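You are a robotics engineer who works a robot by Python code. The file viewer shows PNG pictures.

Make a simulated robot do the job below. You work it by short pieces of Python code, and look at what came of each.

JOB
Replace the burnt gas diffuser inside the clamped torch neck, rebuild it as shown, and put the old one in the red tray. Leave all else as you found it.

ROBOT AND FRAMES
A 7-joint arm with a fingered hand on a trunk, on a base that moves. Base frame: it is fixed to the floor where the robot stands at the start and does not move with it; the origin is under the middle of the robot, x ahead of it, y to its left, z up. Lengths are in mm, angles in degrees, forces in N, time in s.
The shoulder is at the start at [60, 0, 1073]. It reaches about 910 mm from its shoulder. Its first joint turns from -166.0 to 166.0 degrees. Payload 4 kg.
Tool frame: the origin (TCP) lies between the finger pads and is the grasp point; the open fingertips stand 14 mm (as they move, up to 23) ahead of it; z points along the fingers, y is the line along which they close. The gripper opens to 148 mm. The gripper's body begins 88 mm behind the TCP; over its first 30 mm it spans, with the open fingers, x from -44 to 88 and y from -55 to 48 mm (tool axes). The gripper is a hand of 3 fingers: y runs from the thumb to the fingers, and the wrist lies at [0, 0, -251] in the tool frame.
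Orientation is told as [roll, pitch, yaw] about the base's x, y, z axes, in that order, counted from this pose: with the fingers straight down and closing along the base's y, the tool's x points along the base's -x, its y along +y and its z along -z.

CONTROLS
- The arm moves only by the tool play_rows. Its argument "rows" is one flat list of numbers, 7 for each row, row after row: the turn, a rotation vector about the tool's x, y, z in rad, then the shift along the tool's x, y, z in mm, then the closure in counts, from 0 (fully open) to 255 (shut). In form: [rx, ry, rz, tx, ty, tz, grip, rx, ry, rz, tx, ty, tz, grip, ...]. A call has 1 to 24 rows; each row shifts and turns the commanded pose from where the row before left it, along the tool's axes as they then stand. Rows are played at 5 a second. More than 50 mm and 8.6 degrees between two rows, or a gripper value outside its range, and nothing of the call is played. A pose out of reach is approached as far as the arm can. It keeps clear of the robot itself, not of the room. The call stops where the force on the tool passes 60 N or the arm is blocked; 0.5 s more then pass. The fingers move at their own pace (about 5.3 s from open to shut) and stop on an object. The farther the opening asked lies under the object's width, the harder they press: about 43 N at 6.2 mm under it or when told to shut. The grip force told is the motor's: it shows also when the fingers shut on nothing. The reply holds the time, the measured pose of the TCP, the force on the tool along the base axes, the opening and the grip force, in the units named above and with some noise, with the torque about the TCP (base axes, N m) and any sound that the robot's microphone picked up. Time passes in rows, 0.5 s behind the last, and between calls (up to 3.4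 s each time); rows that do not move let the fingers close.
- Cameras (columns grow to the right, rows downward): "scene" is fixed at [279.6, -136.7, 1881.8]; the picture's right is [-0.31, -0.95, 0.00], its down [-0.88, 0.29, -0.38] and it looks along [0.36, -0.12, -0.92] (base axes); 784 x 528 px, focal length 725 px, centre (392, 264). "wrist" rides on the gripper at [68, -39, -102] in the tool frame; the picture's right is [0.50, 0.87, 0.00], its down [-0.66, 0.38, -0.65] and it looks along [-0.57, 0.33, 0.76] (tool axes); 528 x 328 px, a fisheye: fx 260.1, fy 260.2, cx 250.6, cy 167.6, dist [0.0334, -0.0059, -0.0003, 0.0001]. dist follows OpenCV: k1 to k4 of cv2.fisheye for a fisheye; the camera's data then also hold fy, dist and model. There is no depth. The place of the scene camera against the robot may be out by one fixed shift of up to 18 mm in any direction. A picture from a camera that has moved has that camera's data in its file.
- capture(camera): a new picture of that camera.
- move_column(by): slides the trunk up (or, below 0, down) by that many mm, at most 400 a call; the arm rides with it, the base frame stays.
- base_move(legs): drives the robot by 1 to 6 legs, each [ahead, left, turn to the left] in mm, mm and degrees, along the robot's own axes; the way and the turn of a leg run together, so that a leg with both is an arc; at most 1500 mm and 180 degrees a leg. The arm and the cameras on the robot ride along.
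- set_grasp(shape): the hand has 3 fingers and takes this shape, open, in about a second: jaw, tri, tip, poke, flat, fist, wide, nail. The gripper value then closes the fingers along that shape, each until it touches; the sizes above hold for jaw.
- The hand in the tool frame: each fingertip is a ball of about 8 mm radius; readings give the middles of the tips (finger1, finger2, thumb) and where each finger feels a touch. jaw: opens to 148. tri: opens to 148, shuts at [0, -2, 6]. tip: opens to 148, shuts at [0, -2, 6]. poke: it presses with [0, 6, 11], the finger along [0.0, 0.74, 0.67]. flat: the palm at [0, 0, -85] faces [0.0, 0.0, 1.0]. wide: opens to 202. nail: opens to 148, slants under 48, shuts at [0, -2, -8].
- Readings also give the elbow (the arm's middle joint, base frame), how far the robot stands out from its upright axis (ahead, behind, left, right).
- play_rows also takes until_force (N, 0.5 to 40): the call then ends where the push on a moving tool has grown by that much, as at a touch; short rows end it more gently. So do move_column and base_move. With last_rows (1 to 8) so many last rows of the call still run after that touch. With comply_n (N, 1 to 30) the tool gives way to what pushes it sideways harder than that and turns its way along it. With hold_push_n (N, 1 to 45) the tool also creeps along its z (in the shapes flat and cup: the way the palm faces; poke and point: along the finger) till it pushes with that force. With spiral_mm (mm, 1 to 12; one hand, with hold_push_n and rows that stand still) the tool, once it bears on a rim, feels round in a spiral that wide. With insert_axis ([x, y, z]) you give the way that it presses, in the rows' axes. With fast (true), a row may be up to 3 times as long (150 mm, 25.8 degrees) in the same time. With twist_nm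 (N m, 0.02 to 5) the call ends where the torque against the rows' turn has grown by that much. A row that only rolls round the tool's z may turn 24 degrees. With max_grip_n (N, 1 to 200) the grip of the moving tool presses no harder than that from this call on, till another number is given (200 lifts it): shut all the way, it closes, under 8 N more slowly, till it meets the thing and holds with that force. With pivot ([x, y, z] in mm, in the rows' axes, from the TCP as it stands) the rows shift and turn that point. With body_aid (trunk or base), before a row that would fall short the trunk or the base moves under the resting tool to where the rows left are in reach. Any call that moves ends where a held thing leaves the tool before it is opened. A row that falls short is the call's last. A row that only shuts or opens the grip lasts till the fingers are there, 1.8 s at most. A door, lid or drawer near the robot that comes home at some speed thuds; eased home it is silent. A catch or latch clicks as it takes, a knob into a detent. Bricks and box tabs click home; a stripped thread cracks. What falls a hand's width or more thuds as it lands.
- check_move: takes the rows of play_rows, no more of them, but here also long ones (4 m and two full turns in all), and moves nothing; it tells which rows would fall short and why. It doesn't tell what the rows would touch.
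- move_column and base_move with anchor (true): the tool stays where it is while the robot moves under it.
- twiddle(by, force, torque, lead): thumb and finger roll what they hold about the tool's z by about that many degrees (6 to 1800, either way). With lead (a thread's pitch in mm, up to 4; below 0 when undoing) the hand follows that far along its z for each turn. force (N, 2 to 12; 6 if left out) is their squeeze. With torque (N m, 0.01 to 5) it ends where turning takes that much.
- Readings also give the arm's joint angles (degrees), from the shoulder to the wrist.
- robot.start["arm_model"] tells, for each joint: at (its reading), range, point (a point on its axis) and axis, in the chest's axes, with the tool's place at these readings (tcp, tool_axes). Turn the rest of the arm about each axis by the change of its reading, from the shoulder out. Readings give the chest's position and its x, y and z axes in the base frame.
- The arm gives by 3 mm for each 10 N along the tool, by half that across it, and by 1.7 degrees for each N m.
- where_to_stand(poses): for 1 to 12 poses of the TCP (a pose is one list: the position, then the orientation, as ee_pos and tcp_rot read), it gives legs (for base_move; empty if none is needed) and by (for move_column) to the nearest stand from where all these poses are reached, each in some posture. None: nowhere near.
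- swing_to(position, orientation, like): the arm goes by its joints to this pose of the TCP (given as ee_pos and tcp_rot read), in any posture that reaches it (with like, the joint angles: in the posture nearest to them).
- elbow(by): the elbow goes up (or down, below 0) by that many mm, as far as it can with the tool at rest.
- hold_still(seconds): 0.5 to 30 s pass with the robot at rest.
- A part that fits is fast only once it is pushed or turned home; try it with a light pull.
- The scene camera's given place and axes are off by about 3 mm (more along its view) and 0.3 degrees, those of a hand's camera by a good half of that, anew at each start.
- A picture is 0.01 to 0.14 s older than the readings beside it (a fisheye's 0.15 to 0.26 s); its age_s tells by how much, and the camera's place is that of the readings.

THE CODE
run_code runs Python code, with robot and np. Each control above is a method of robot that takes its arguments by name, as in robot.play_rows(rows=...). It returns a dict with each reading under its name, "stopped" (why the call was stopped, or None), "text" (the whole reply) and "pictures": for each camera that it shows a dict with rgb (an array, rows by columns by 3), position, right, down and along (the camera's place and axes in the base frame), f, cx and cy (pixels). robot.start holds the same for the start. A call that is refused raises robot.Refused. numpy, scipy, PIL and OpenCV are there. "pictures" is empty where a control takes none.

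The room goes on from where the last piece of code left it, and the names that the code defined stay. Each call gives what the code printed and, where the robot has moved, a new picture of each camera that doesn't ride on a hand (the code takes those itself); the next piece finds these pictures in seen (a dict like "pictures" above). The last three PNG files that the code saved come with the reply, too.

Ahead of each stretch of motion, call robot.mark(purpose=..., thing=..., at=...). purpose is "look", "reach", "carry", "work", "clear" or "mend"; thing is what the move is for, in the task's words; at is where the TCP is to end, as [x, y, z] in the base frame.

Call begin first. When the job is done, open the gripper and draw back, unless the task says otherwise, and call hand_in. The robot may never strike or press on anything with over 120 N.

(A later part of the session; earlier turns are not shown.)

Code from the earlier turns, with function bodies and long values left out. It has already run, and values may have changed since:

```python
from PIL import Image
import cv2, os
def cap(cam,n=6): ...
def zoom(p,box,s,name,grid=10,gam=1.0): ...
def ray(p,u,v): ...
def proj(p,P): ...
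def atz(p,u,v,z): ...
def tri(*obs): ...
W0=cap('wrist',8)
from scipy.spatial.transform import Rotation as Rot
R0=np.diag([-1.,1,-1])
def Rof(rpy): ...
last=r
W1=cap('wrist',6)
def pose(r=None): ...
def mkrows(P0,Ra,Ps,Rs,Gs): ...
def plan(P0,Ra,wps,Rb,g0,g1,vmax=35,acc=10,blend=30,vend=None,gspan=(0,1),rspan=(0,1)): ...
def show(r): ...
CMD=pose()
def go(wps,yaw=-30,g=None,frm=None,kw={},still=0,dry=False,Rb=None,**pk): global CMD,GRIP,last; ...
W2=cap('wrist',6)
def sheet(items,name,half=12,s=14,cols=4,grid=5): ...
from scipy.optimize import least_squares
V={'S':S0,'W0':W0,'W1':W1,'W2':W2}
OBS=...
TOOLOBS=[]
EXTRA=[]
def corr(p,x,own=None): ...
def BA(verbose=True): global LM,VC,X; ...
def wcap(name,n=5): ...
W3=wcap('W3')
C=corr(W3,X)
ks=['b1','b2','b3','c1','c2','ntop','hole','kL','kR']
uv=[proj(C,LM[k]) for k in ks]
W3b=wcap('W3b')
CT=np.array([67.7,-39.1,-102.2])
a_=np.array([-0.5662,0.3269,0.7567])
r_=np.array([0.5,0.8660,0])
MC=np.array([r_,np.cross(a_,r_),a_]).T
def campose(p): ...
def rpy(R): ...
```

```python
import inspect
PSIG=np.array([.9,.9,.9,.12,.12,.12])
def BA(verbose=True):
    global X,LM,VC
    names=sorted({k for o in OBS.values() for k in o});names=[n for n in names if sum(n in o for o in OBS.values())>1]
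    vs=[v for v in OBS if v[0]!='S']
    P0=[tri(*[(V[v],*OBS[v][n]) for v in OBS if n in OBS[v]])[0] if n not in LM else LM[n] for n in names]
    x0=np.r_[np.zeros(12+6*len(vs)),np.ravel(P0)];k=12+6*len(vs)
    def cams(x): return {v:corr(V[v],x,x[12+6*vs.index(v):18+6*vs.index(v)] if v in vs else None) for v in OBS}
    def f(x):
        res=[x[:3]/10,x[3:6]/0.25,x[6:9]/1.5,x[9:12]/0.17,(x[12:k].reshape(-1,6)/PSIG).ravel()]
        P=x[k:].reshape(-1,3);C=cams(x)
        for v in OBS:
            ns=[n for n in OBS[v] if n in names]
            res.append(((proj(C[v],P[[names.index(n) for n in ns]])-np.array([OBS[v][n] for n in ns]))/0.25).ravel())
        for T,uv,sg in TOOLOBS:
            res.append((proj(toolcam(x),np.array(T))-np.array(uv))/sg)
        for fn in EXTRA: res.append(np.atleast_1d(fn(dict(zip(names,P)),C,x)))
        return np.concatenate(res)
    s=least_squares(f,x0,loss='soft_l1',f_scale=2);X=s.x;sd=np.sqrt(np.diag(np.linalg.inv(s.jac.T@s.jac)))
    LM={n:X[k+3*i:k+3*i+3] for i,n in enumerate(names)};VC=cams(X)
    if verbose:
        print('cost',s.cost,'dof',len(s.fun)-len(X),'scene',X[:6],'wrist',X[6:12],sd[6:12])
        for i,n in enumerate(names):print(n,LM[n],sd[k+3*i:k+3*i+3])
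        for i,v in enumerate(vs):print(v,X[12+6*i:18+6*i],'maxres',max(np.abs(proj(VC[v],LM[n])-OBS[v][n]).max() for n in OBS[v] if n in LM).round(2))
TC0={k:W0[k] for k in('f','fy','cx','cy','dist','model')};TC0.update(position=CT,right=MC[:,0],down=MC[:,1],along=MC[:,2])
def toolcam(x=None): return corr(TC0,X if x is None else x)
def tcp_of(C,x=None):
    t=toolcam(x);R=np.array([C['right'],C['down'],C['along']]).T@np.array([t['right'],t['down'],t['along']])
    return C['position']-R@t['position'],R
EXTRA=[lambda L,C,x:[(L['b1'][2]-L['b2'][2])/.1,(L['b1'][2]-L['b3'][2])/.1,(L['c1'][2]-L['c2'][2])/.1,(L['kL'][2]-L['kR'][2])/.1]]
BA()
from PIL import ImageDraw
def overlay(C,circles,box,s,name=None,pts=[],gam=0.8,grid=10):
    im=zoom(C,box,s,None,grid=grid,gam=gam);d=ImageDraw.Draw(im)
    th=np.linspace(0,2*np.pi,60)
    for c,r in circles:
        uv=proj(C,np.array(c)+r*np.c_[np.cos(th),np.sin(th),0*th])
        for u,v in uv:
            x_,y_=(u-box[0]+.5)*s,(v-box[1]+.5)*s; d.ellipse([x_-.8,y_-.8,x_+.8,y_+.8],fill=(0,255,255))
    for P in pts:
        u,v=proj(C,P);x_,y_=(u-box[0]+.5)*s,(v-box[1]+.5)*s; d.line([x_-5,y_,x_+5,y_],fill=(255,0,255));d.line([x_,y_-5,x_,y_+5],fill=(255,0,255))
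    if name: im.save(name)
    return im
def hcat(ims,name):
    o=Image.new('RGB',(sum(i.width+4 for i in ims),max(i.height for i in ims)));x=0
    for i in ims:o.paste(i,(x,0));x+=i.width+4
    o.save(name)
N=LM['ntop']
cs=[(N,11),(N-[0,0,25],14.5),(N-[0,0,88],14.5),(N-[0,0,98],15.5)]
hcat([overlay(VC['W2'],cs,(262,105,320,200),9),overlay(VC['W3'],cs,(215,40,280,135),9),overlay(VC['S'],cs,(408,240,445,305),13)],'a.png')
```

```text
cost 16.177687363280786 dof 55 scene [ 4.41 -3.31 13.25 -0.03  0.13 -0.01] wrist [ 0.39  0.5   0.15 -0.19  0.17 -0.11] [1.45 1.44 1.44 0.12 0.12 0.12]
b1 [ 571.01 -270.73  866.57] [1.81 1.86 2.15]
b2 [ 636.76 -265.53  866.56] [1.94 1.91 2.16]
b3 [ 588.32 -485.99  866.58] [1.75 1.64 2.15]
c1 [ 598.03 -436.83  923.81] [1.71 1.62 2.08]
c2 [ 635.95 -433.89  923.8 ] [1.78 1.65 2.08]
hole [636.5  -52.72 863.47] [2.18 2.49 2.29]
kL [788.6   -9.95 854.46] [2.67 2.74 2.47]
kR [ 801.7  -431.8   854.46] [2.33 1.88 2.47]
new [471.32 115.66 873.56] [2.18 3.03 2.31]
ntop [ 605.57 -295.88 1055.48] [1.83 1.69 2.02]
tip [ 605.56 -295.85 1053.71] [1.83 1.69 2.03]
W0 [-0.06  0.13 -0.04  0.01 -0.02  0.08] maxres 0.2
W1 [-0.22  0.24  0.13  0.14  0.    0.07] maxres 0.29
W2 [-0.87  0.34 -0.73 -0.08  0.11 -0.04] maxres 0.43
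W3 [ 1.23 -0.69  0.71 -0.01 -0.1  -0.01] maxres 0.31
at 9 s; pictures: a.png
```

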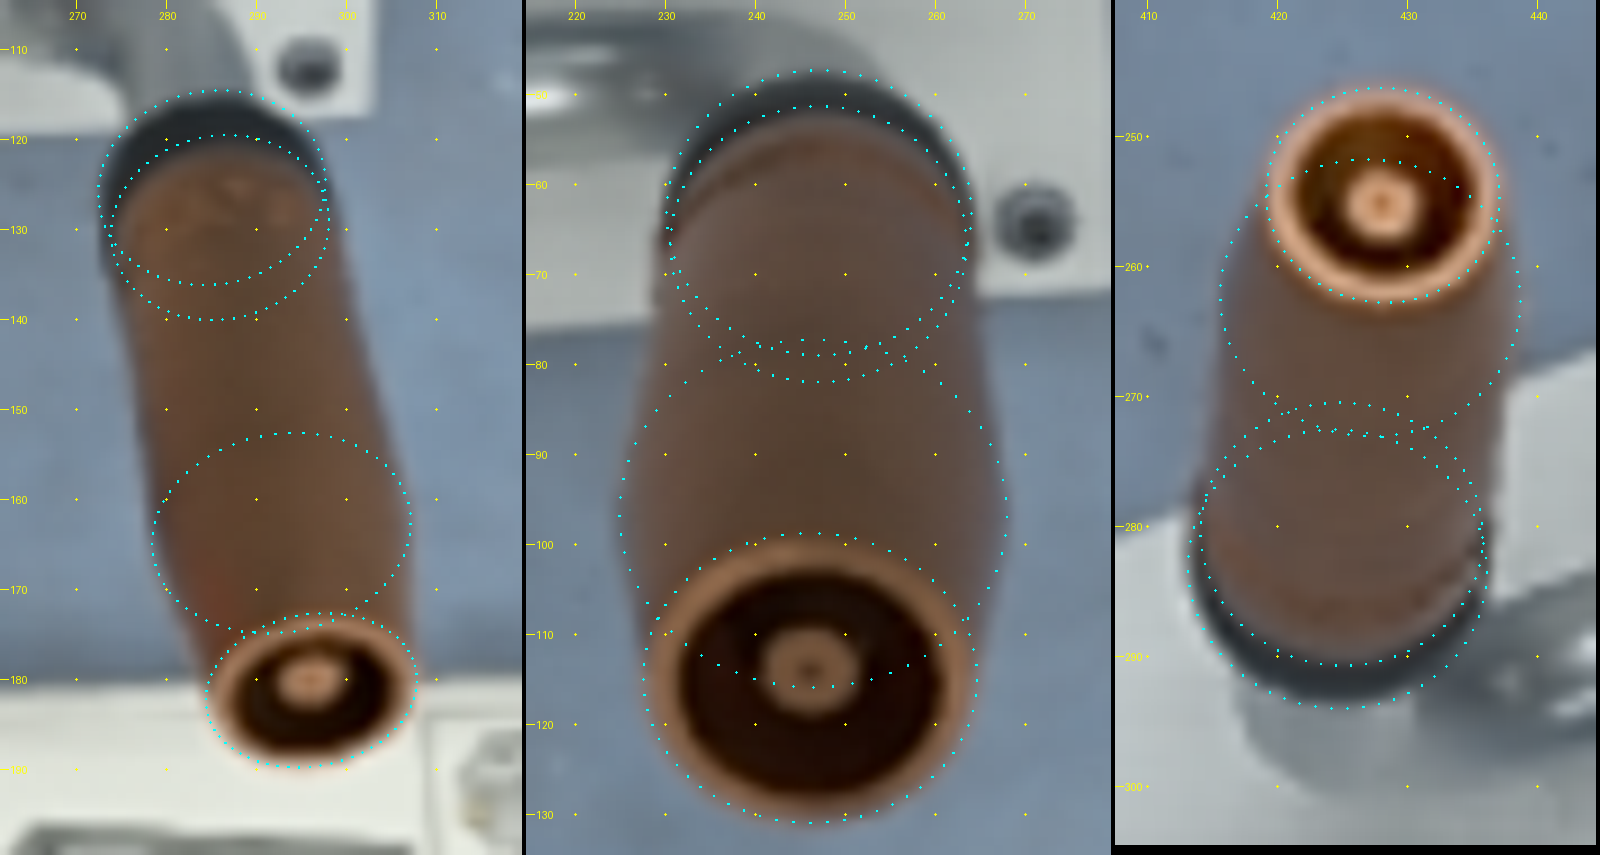

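```python
def tips(op,z=6.0):
    rho=op/2+8
    return [np.array([rho*np.cos(a),rho*np.sin(a),z]) for a in np.radians([30,150,270])]
def ballsil(C,c,r,n=40):
    d=c-C['position'];L=np.linalg.norm(d);d=d/L;e1=np.cross(d,[0.3,0.2,1]);e1/=np.linalg.norm(e1);e2=np.cross(d,e1);a=np.arcsin(r/L)
    th=np.linspace(0,2*np.pi,n,endpoint=False)
    return proj(C,C['position']+100*(np.cos(a)*d+np.sin(a)*(np.outer(np.cos(th),e1)+np.outer(np.sin(th),e2))))
def dots(im,box,s,uv,col=(0,255,255)):
    d=ImageDraw.Draw(im)
    for u,v in uv:
        x_,y_=(u-box[0]+.5)*s,(v-box[1]+.5)*s; d.ellipse([x_-1,y_-1,x_+1,y_+1],fill=col)
t=toolcam();o=Image.new('RGB',(1452,968))
for j,(p,op) in enumerate([(W0,147.8),(W3,61.0)]):
    for i,c in enumerate(tips(op)):
        u,v=np.round(proj(t,c)).astype(int);box=(u-30,v-30,u+30,v+30)
        im=zoom(p,box,8,None,gam=0.7);dots(im,box,8,ballsil(t,c,8));o.paste(im,(484*i,484*j))
o.save('a.png')
P_,R_=tcp_of(VC['W3']);print(P_,rpy(R_),LM['ntop']-P_)
```

```text
[ 606.7  -294.13 1088.23] [  0.2    0.18 -29.73] [ -1.14  -1.75 -32.75]
at 9 s; pictures: a.png
```

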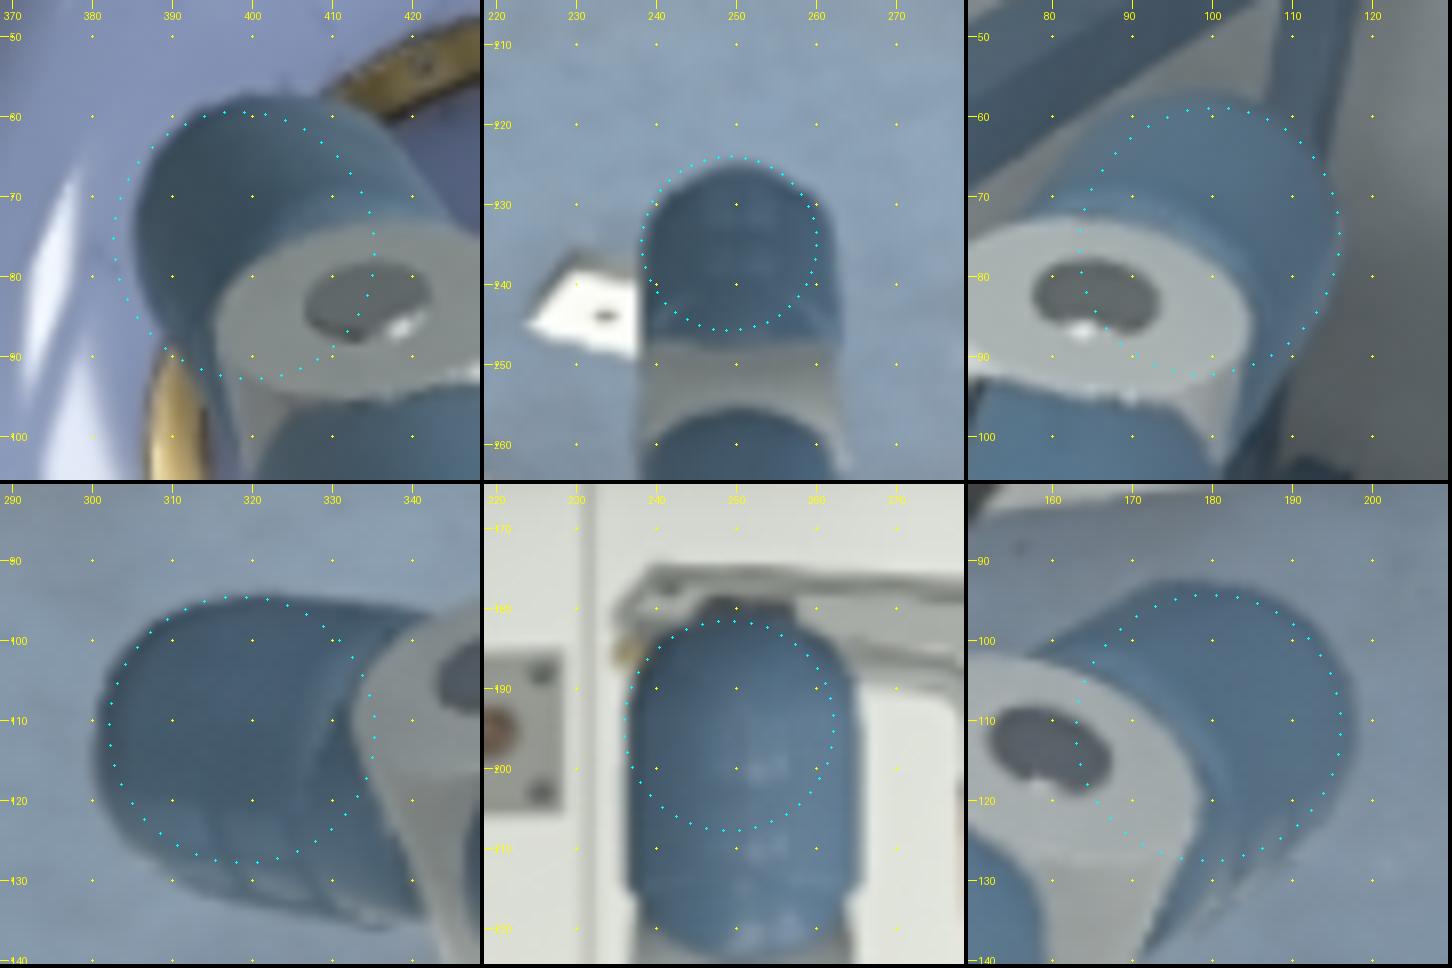

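```python
T1=tips(147.8);T2=tips(61)
TOOLOBS=[(T1[0],(401.2,75),1.0),(T1[1],(250.4,236.3),0.7),(T1[2],(99.5,74.5),1.0),(T2[1],(251.2,195),0.7)]
BA(False)
print(X[:12])
P_,R_=tcp_of(VC['W3']);print(P_,rpy(R_),LM['ntop'])
N=LM['ntop'].copy()
robot.mark(purpose='reach',thing='nozzle of the torch',at=[N[0],N[1],N[2]-30])
go([N[0],N[1],N[2]-30],frm=(P_,R_),g=190,vmax=14,acc=5)
def auto_pnp(p,obs):
    ks=list(obs)
    f=lambda o:np.r_[o/PSIG,((proj(corr(p,X,o),np.array([LM[k] for k in ks]))-np.array([obs[k] for k in ks]))/0.25).ravel()]
    s=least_squares(f,np.zeros(6),loss='soft_l1',f_scale=2);return corr(p,X,s.x),s
def look(name,ks,half=14,s=12,cols=4):
    p=wcap(name);zoom(p,(0,0,528,328),3,'a.png',grid=20,gam=0.85)
    C=corr(p,X);uv=[proj(C,LM[k]) for k in ks];print(dict(zip(ks,uv)))
    if ks: sheet([(p,*u) for u in uv],'b.png',half=half,s=s,cols=cols)
    return p
W4=look('W4',['b1','b2','b3','c1','c2','tip','hole','kR'])
```

```text
[ 4.74 -4.26 15.32 -0.05  0.15  0.03 -0.39  0.55  1.49 -0.15  0.14 -0.07]
[ 606.69 -294.19 1088.16] [  0.2    0.18 -29.73] [ 606.29 -296.77 1054.53]
rows 7 {'stopped': None, 't': 11.1, 'ee_pos': [607.3, -297.0, 1023.3], 'tcp_rot': [-0.1, -0.1, -30.1], 'force': [-0.2, -0.5, -0.1], 'wrist_torque': [0.0, -0.03, -0.02], 'opening': 36.5, 'grasp_force': 0.1, 'fingertips': [[24.1, 13.8, 7.1], [-24.7, 14.2, 6.8], [0.5, -27.4, 5.5]], 'joint angles': [-12.1, 21.8, -20.6, 93.5, 8.1, 66.0, -70.6], "joints allow a turn about the tool's z of": [280.0, -110.0], 'chest position': [84.9, -261.4, 1072.8]}
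{'b1': array([276.6 ,  20.53]), 'b2': array([278.82,  82.04]), 'b3': array([81.07, 53.31]), 'c1': array([93.61, 75.11]), 'c2': array([106.89, 110.88]), 'tip': array([248.24, 187.31]), 'hole': array([440.77,  95.01]), 'kR': array([161.79, 183.92])}
at 11 s; pictures: scene, a.png, b.png
```

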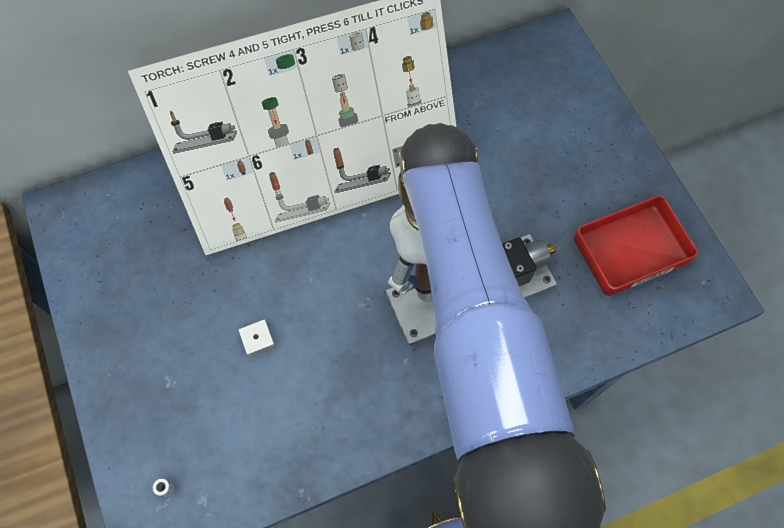

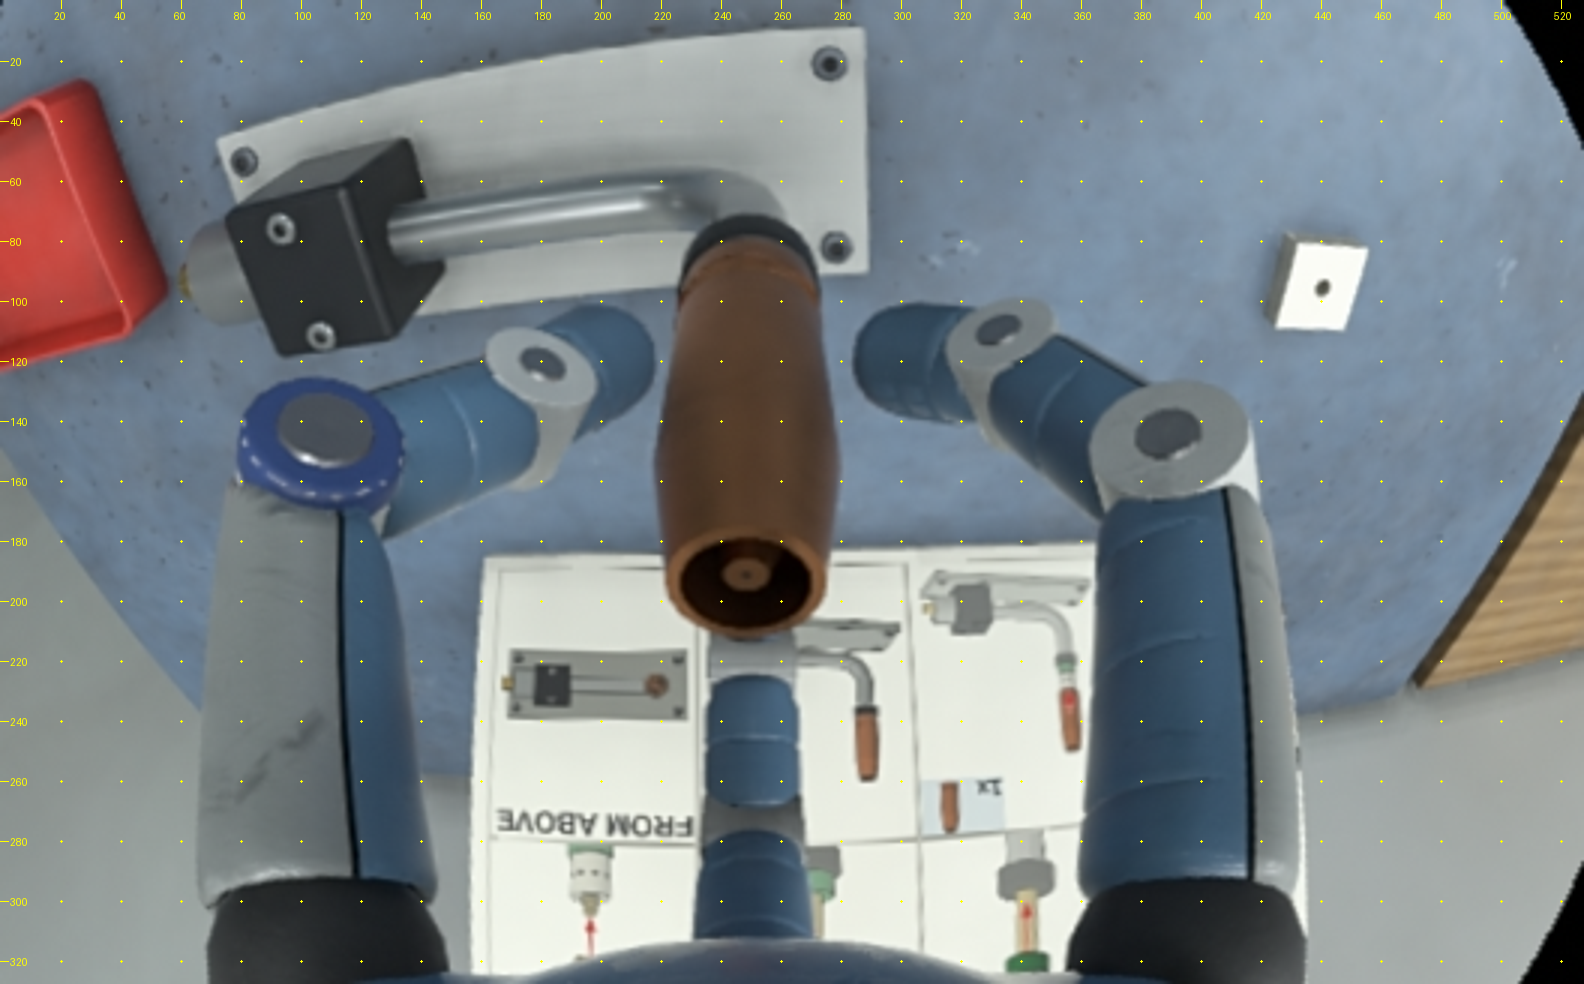

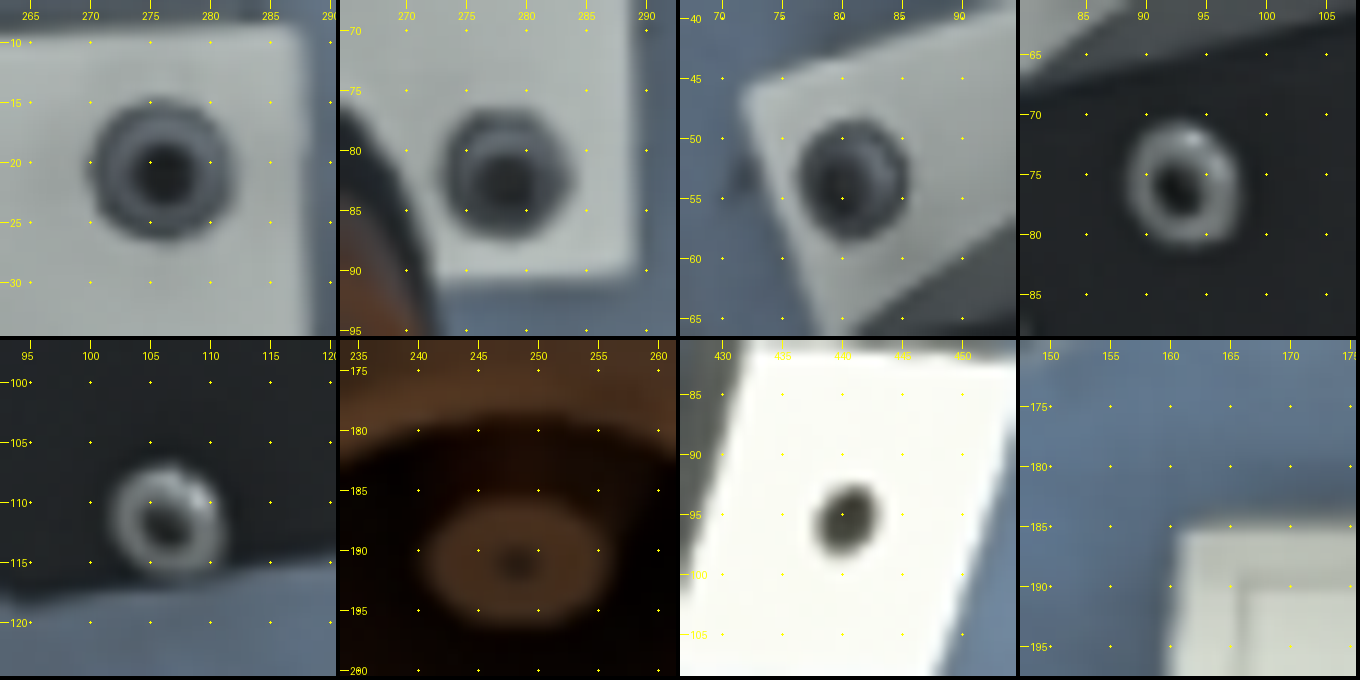

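```python
OBS['W4']={'b1':(276.1,21.0),'b2':(278.3,82.9),'b3':(79.9,54.0),'c1':(92.7,76.2),'c2':(106.2,112.0),'tip':(248.2,191.1),'hole':(440.4,95.5),'kR':(160.7,185.2)}
BA()
P_,R_=tcp_of(VC['W4']);N=LM['ntop'].copy();print(P_,rpy(R_),N)
go([N[0],N[1],P_[2]],frm=(P_,R_),g=255,gspan=(0,0.01),still=6)
W5=look('W5',['b1','b2','b3','c1','c2','tip','hole','kR'])
```

```text
cost 22.40043999002063 dof 79 scene [ 4.75 -3.95 15.64 -0.02  0.16  0.04] wrist [-0.44  0.49  1.48 -0.17  0.16 -0.06] [0.39 0.36 0.53 0.11 0.11 0.1 ]
b1 [ 571.75 -271.72  866.35] [0.96 0.77 1.21]
b2 [ 637.47 -266.59  866.34] [1.1  0.81 1.22]
b3 [ 588.83 -486.66  866.36] [1.   0.85 1.21]
c1 [ 598.81 -437.66  923.11] [0.94 0.75 1.15]
c2 [ 636.7  -434.72  923.1 ] [1.03 0.79 1.16]
hole [637.4  -54.18 863.1 ] [1.27 1.29 1.36]
kL [789.06 -11.7  854.64] [1.8  1.51 1.57]
kR [ 801.85 -432.83  854.64] [1.6  1.03 1.57]
new [472.59 113.99 873.65] [1.27 1.79 1.54]
ntop [ 606.13 -296.78 1055.35] [1.1  0.63 1.2 ]
tip [ 605.95 -296.75 1053.96] [1.07 0.62 1.09]
W0 [ 0.09  0.07  0.07  0.01 -0.06  0.05] maxres 0.24
W1 [-0.25  0.22  0.15  0.14 -0.03  0.08] maxres 0.26
W2 [-0.77  0.61 -0.19 -0.12  0.11 -0.06] maxres 0.41
W3 [ 1.37 -0.65  0.93 -0.05 -0.1  -0.02] maxres 0.25
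W4 [-0.28 -0.2  -0.86  0.13  0.02  0.04] maxres 0.26
[ 607.79 -295.7  1024.56] [ -0.16  -0.02 -30.11] [ 606.13 -296.78 1055.35]
rows 7 {'stopped': None, 't': 13.1, 'ee_pos': [605.1, -297.3, 1023.9], 'tcp_rot': [-0.1, 0.0, -30.2], 'force': [-0.6, -0.3, -4.0], 'mean force': [-0.27, -0.47, -0.24], 'wrist_torque': [0.03, 0.03, -0.08], 'opening': 26.7, 'grasp_force': 42.4, 'fingertips': [[15.4, 11.1, 4.1], [-17.8, 10.7, 5.0], [-0.2, -17.1, 4.0]], 'touch': [[12.2, 8.0, 3.2], [-14.0, 7.8, 5.3], [-1.0, -12.5, 4.3]], 'joint angles': [-12.0, 21.5, -20.7, 93.9, 8.0, 66.0, -70.7], "joints allow a turn about the tool's z of": [280.0, -110.0], 'chest position': [85.3, -261.5, 1072.7]}
{'b1': array([278.17,  23.39]), 'b2': array([280.25,  84.89]), 'b3': array([81.48, 56.17]), 'c1': array([94.88, 78.84]), 'c2': array([108.41, 114.53]), 'tip': array([254.04, 196.19]), 'hole': array([441.27,  96.92]), 'kR': array([162.77, 186.33])}
at 13 s; pictures: scene, a.png, b.png
```

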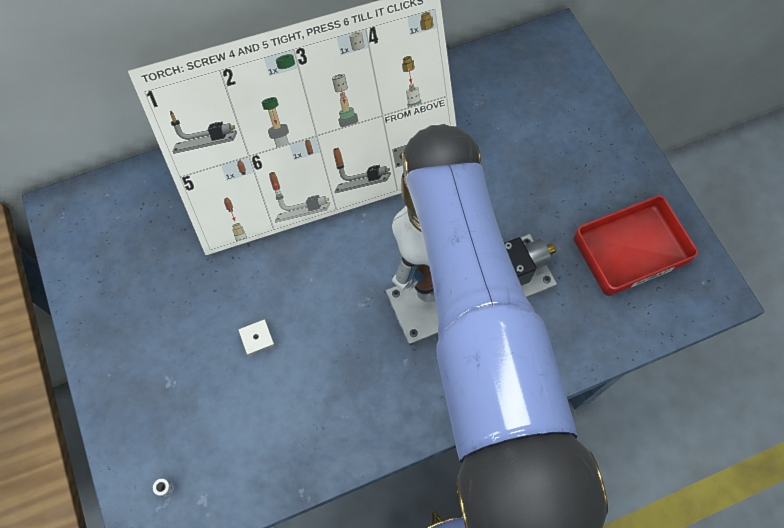

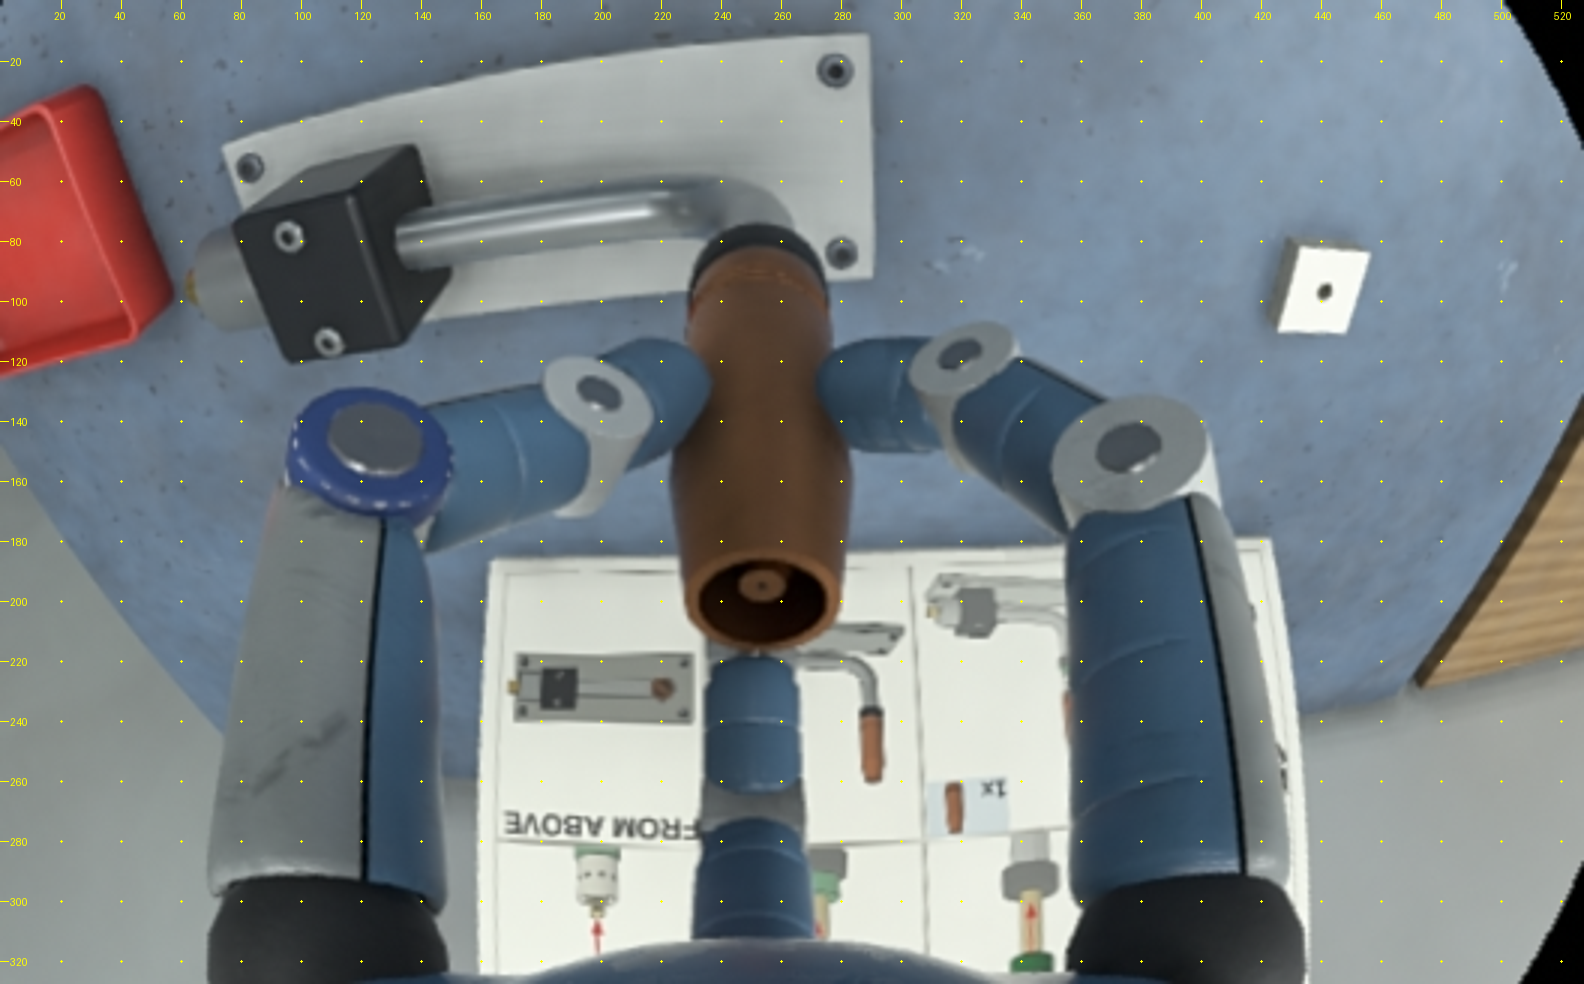

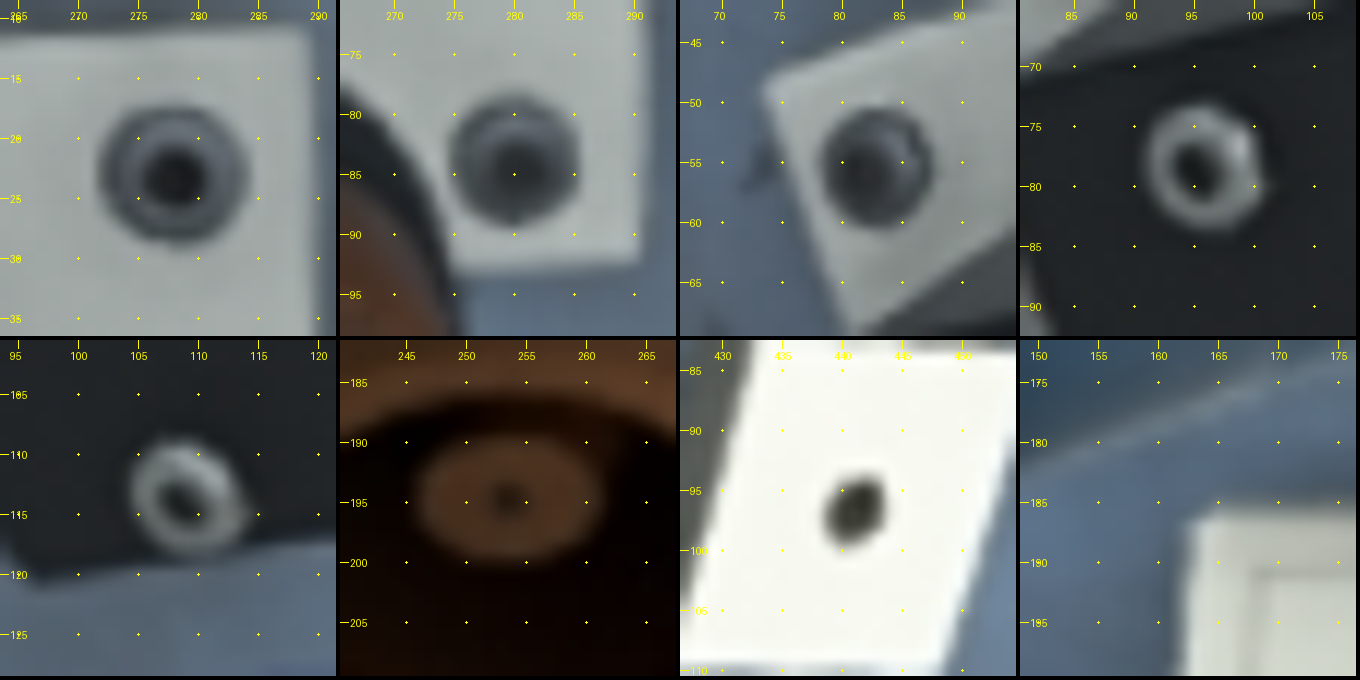

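```python
OBS['W5']={'b1':(278.1,23.3),'b2':(280.3,84.7),'b3':(81.8,56.0),'c1':(95.3,78.6),'c2':(108.7,114.2),'tip':(253.5,194.8),'hole':(441.1,96.7),'kR':(162.5,186.2)}
robot.mark(purpose='work',thing='nozzle of the torch (pull it off)',at=[N[0],N[1],1125])
go([CMD[0][0],CMD[0][1],1125],vmax=9,acc=1.2)
W6=look('W6',['b1','b2','b3','c1','c2','tip','hole','kR'])
```

```text
rows 18 {'stopped': 'stopped in row 17: the held thing left the tool; the commanded pose is now the measured one', 't': 16.7, 'ee_pos': [605.5, -298.8, 1123.8], 'tcp_rot': [-0.1, -0.2, -30.1], 'force': [0.2, -0.2, 0.0], 'wrist_torque': [0.01, -0.01, -0.02], 'opening': 0.0, 'grasp_force': 0.1, 'fingertips': [[-10.8, 8.4, -2.1], [-10.1, -8.4, 4.3], [0.6, 1.3, -1.0]], 'joint angles': [-11.2, 18.4, -20.6, 80.6, 6.2, 82.1, -69.4], "joints allow a turn about the tool's z of": [280.0, -110.0], 'chest position': [85.0, -261.4, 1072.8], 'heard': 'pop', 'stopped in row 17': 'the held thing left the tool; the commanded pose is now the measured one'}
{'b1': array([272.16,  11.5 ]), 'b2': array([274.21,  58.01]), 'b3': array([119.17,  34.01]), 'c1': array([136.15,  47.19]), 'c2': array([143.67,  75.35]), 'tip': array([254.68,  92.18]), 'hole': array([406.56,  69.17]), 'kR': array([176.88, 147.25])}
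at 17 s; pictures: scene, a.png, b.png
```

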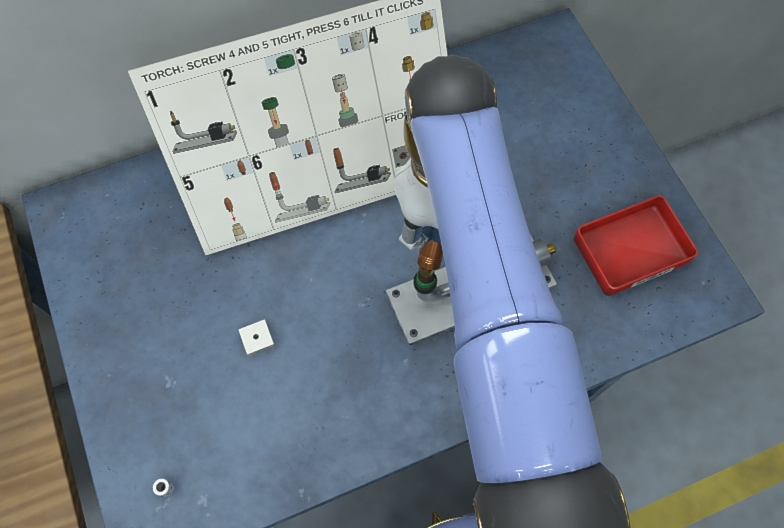

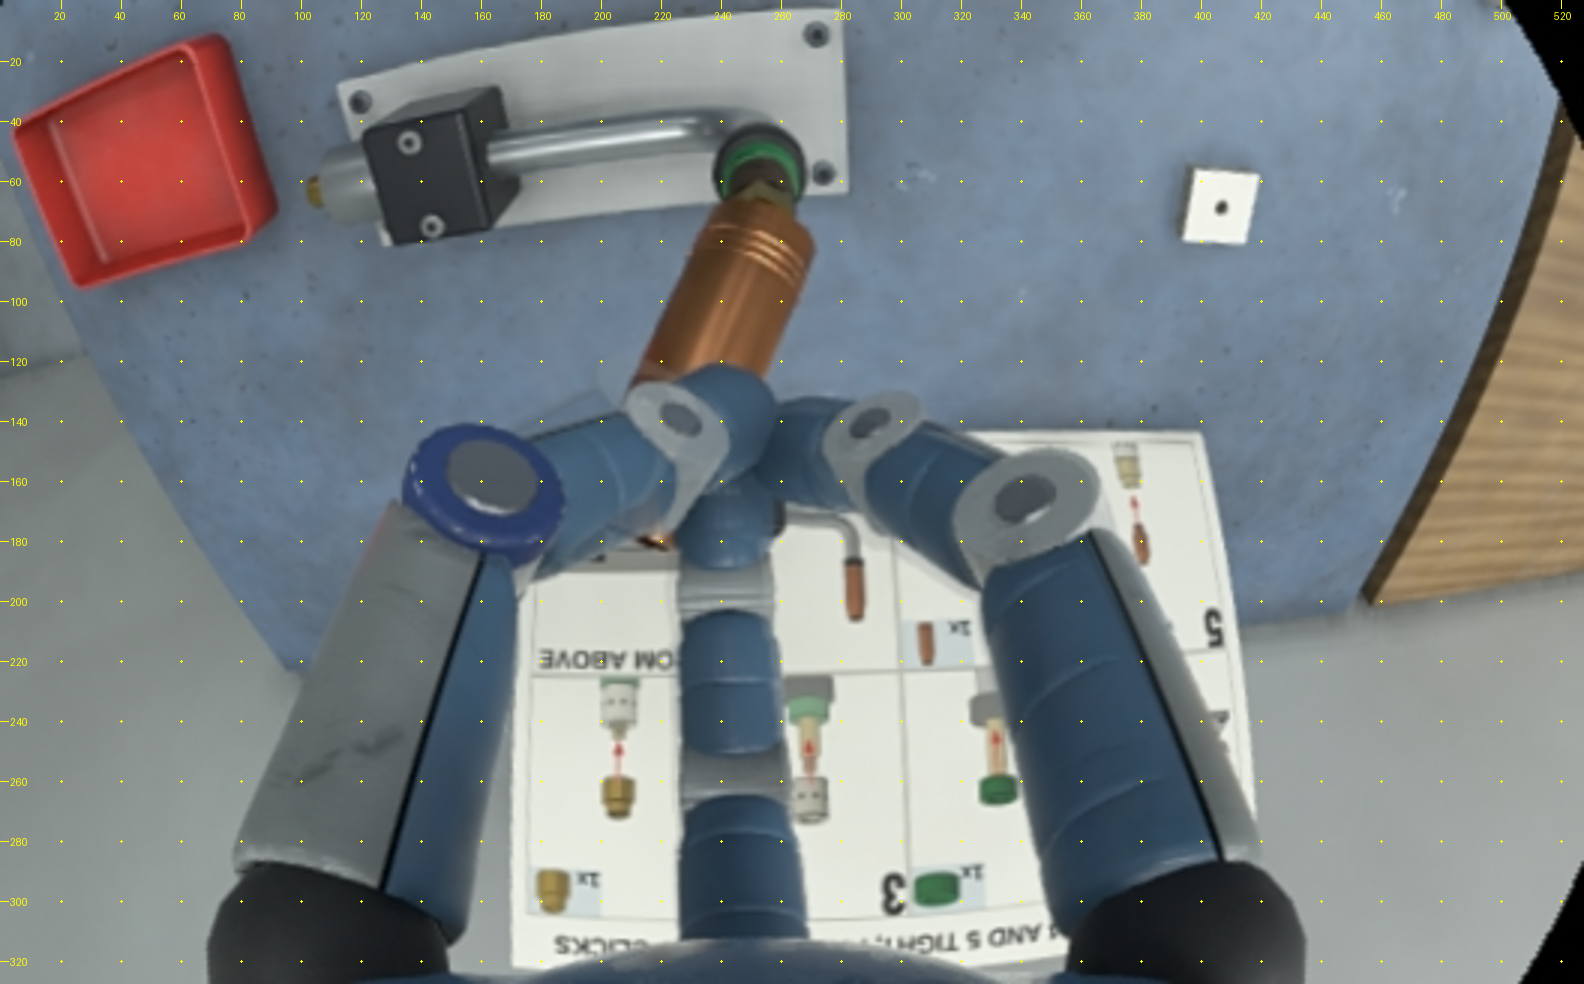

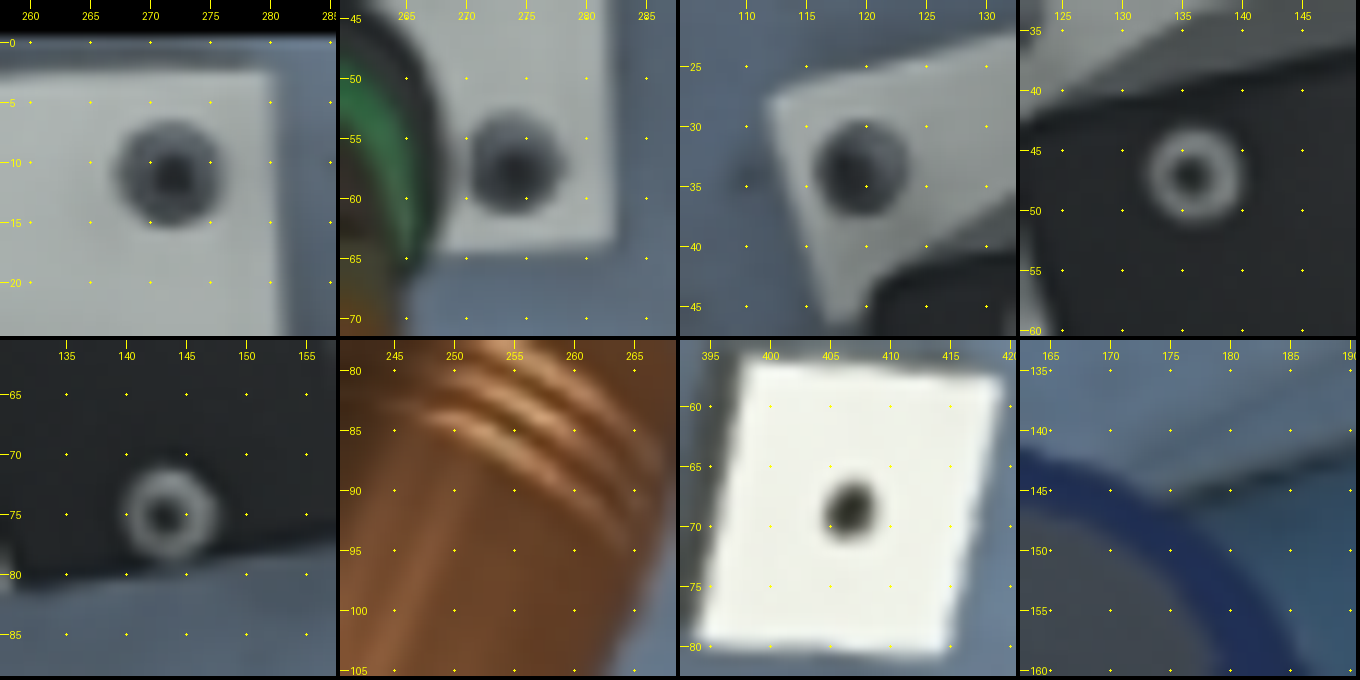

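```python
OBS['W6']={'b1':(271.9,11.1),'b2':(274.0,57.6),'b3':(118.8,33.7),'c1':(135.7,47.1),'c2':(143.2,75.2),'hole':(406.6,68.8)}
W6b=wcap('W6b');S6=cap('scene',5)
zoom(W6b,(160,30,320,200),6,'a.png',gam=0.8)
zoom(S6,(390,210,460,310),10,'b.png',gam=0.8)
print(np.abs(W6b['rgb']-W6['rgb'])[60:130,200:280].mean())
```

```text
4.008488
at 17 s; pictures: a.png, b.png
```

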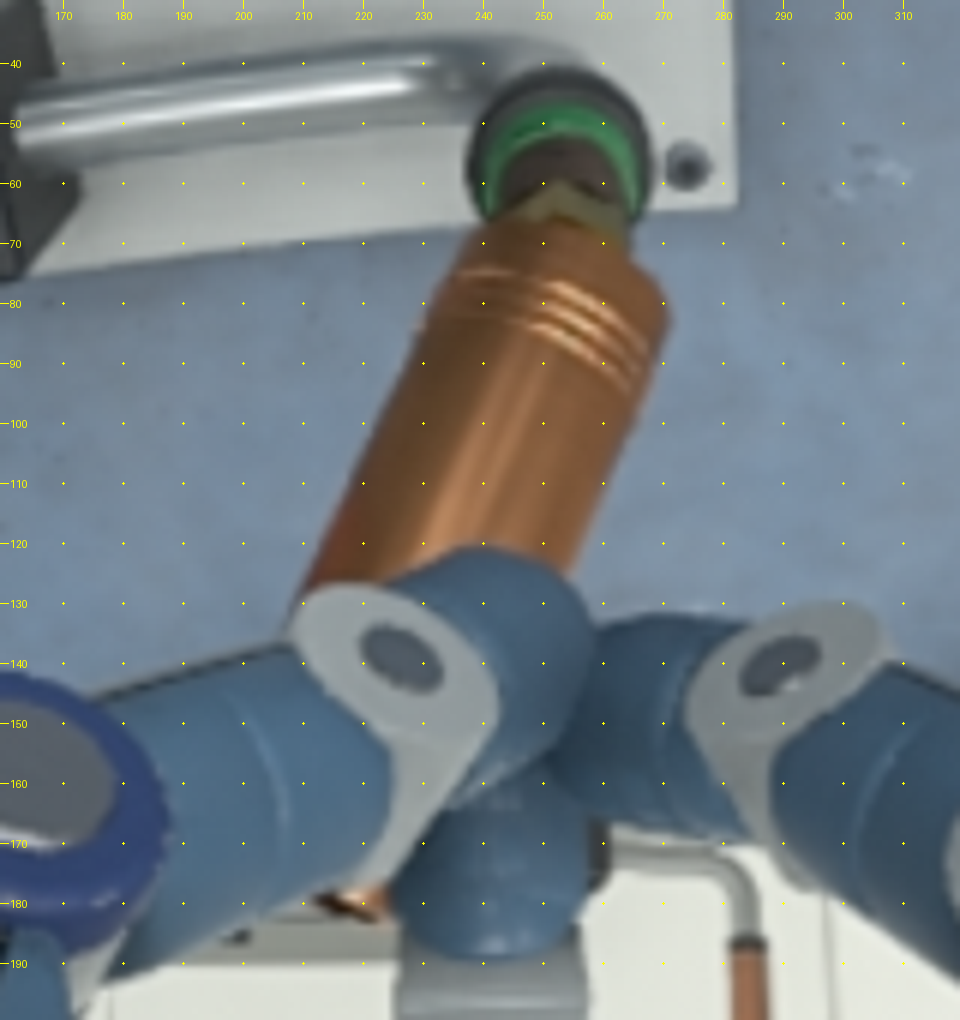

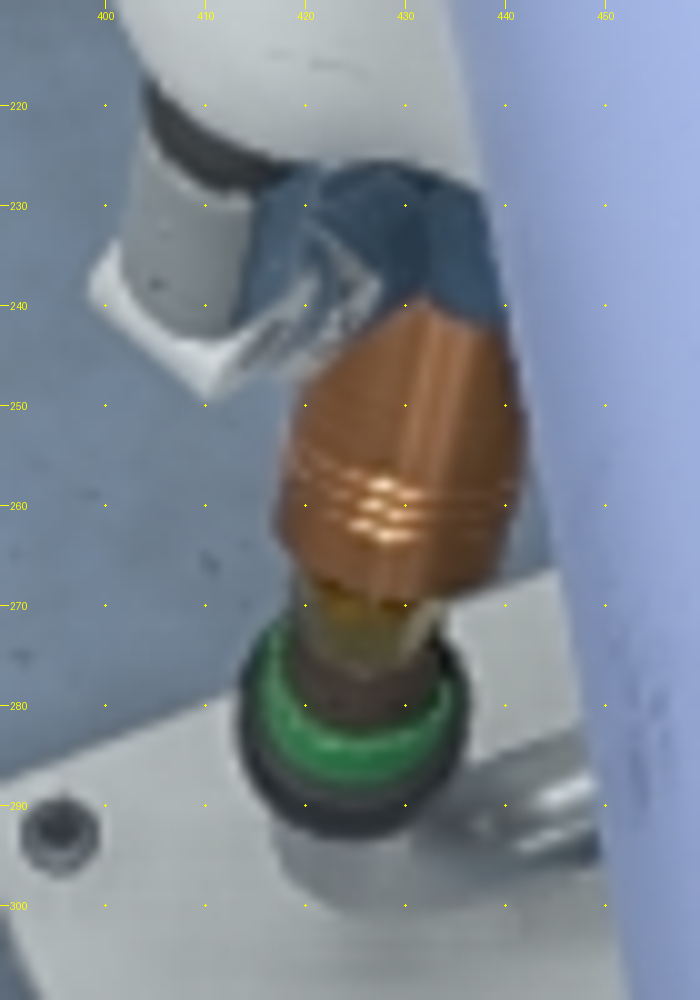

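```python
BA(False)
N=LM['tip'].copy();print(N,X[:12])
C6=dict(VC['W6']);C6['rgb']=W6b['rgb'];CS=dict(VC['S']);CS['rgb']=S6['rgb']
def frame(a):
    a=np.array(a,float)/np.linalg.norm(a);e1=np.cross([0,1,0],a);e1/=np.linalg.norm(e1);return e1,np.cross(a,e1),a
def solid(b,a,prof,n=72):
    e1,e2,a=frame(a);th=np.linspace(0,2*np.pi,n,endpoint=False)
    return np.vstack([b+a*h+r*(np.outer(np.cos(th),e1)+np.outer(np.sin(th),e2)) for h,r in prof])
NP=[(0,14.2),(61,14.2),(85,10.8)]
def sildist(C,pts3,uvs):
    h=cv2.convexHull(proj(C,pts3).astype(np.float32),returnPoints=False).ravel();H=proj(C,pts3)[h]
    A=H;Bq=np.roll(H,-1,0);e=Bq-A;n=np.c_[e[:,1],-e[:,0]];n/=np.linalg.norm(n,axis=1)[:,None]+1e-12
    if ((H.mean(0)-A)*n).sum()>0:n=-n
    return np.array([(((np.array(u)-A)*n).sum(1)).max() for u in uvs])
ew=[(238,69.5),(232.5,80),(222.5,100),(213,120),(270.7,83),(265,100),(256.5,120),(250,65.5),(260,69),(268,76.5),(216,181.5),(221,183)]
es=[(417,262),(419,250),(442,252),(439.5,263),(428,269.5),(421,266.8),(435,268.8)]
f=lambda x:np.r_[sildist(C6,solid(x[:3],[x[3],x[4],1],NP),ew),sildist(CS,solid(x[:3],[x[3],x[4],1],NP),es)]
s=least_squares(f,[604,-296,1025,0.3,-0.3],x_scale=[1,1,1,.01,.01]);print(s.x,s.fun)
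nb=s.x[:3];na=frame([s.x[3],s.x[4],1])[2];print(na,np.degrees(np.arccos(na[2])),'top',nb+85*na)
ims=[]
for C,box,sc in[(C6,(170,30,300,200),6),(CS,(395,215,460,310),10)]:
    im=zoom(C,box,sc,None,gam=0.8);dots(im,box,sc,proj(C,solid(nb,na,NP,40)));ims.append(im)
hcat(ims,'a.png')
print(tcp_of(VC['W6'])[0],rpy(tcp_of(VC['W6'])[1]))
```

```text
[ 605.94 -296.85 1053.78] [ 4.66 -4.08 15.74 -0.03  0.17  0.04 -0.43  0.49  1.47 -0.17  0.16 -0.05]
[ 605.26 -297.36 1031.01    0.49   -0.37] [ 0.05  0.09  0.25 -0.04  0.13  0.49 -0.15  0.45  0.03 -0.4  -0.26  0.2
 -0.2   0.19 -0.41  0.07 -0.   -0.12 -0.21]
[ 0.42 -0.32  0.85] 31.57598136790006 top [ 640.63 -324.38 1103.42]
[ 605.2  -299.31 1123.56] [ -0.03  -0.07 -30.04]
at 17 s; pictures: a.png
```

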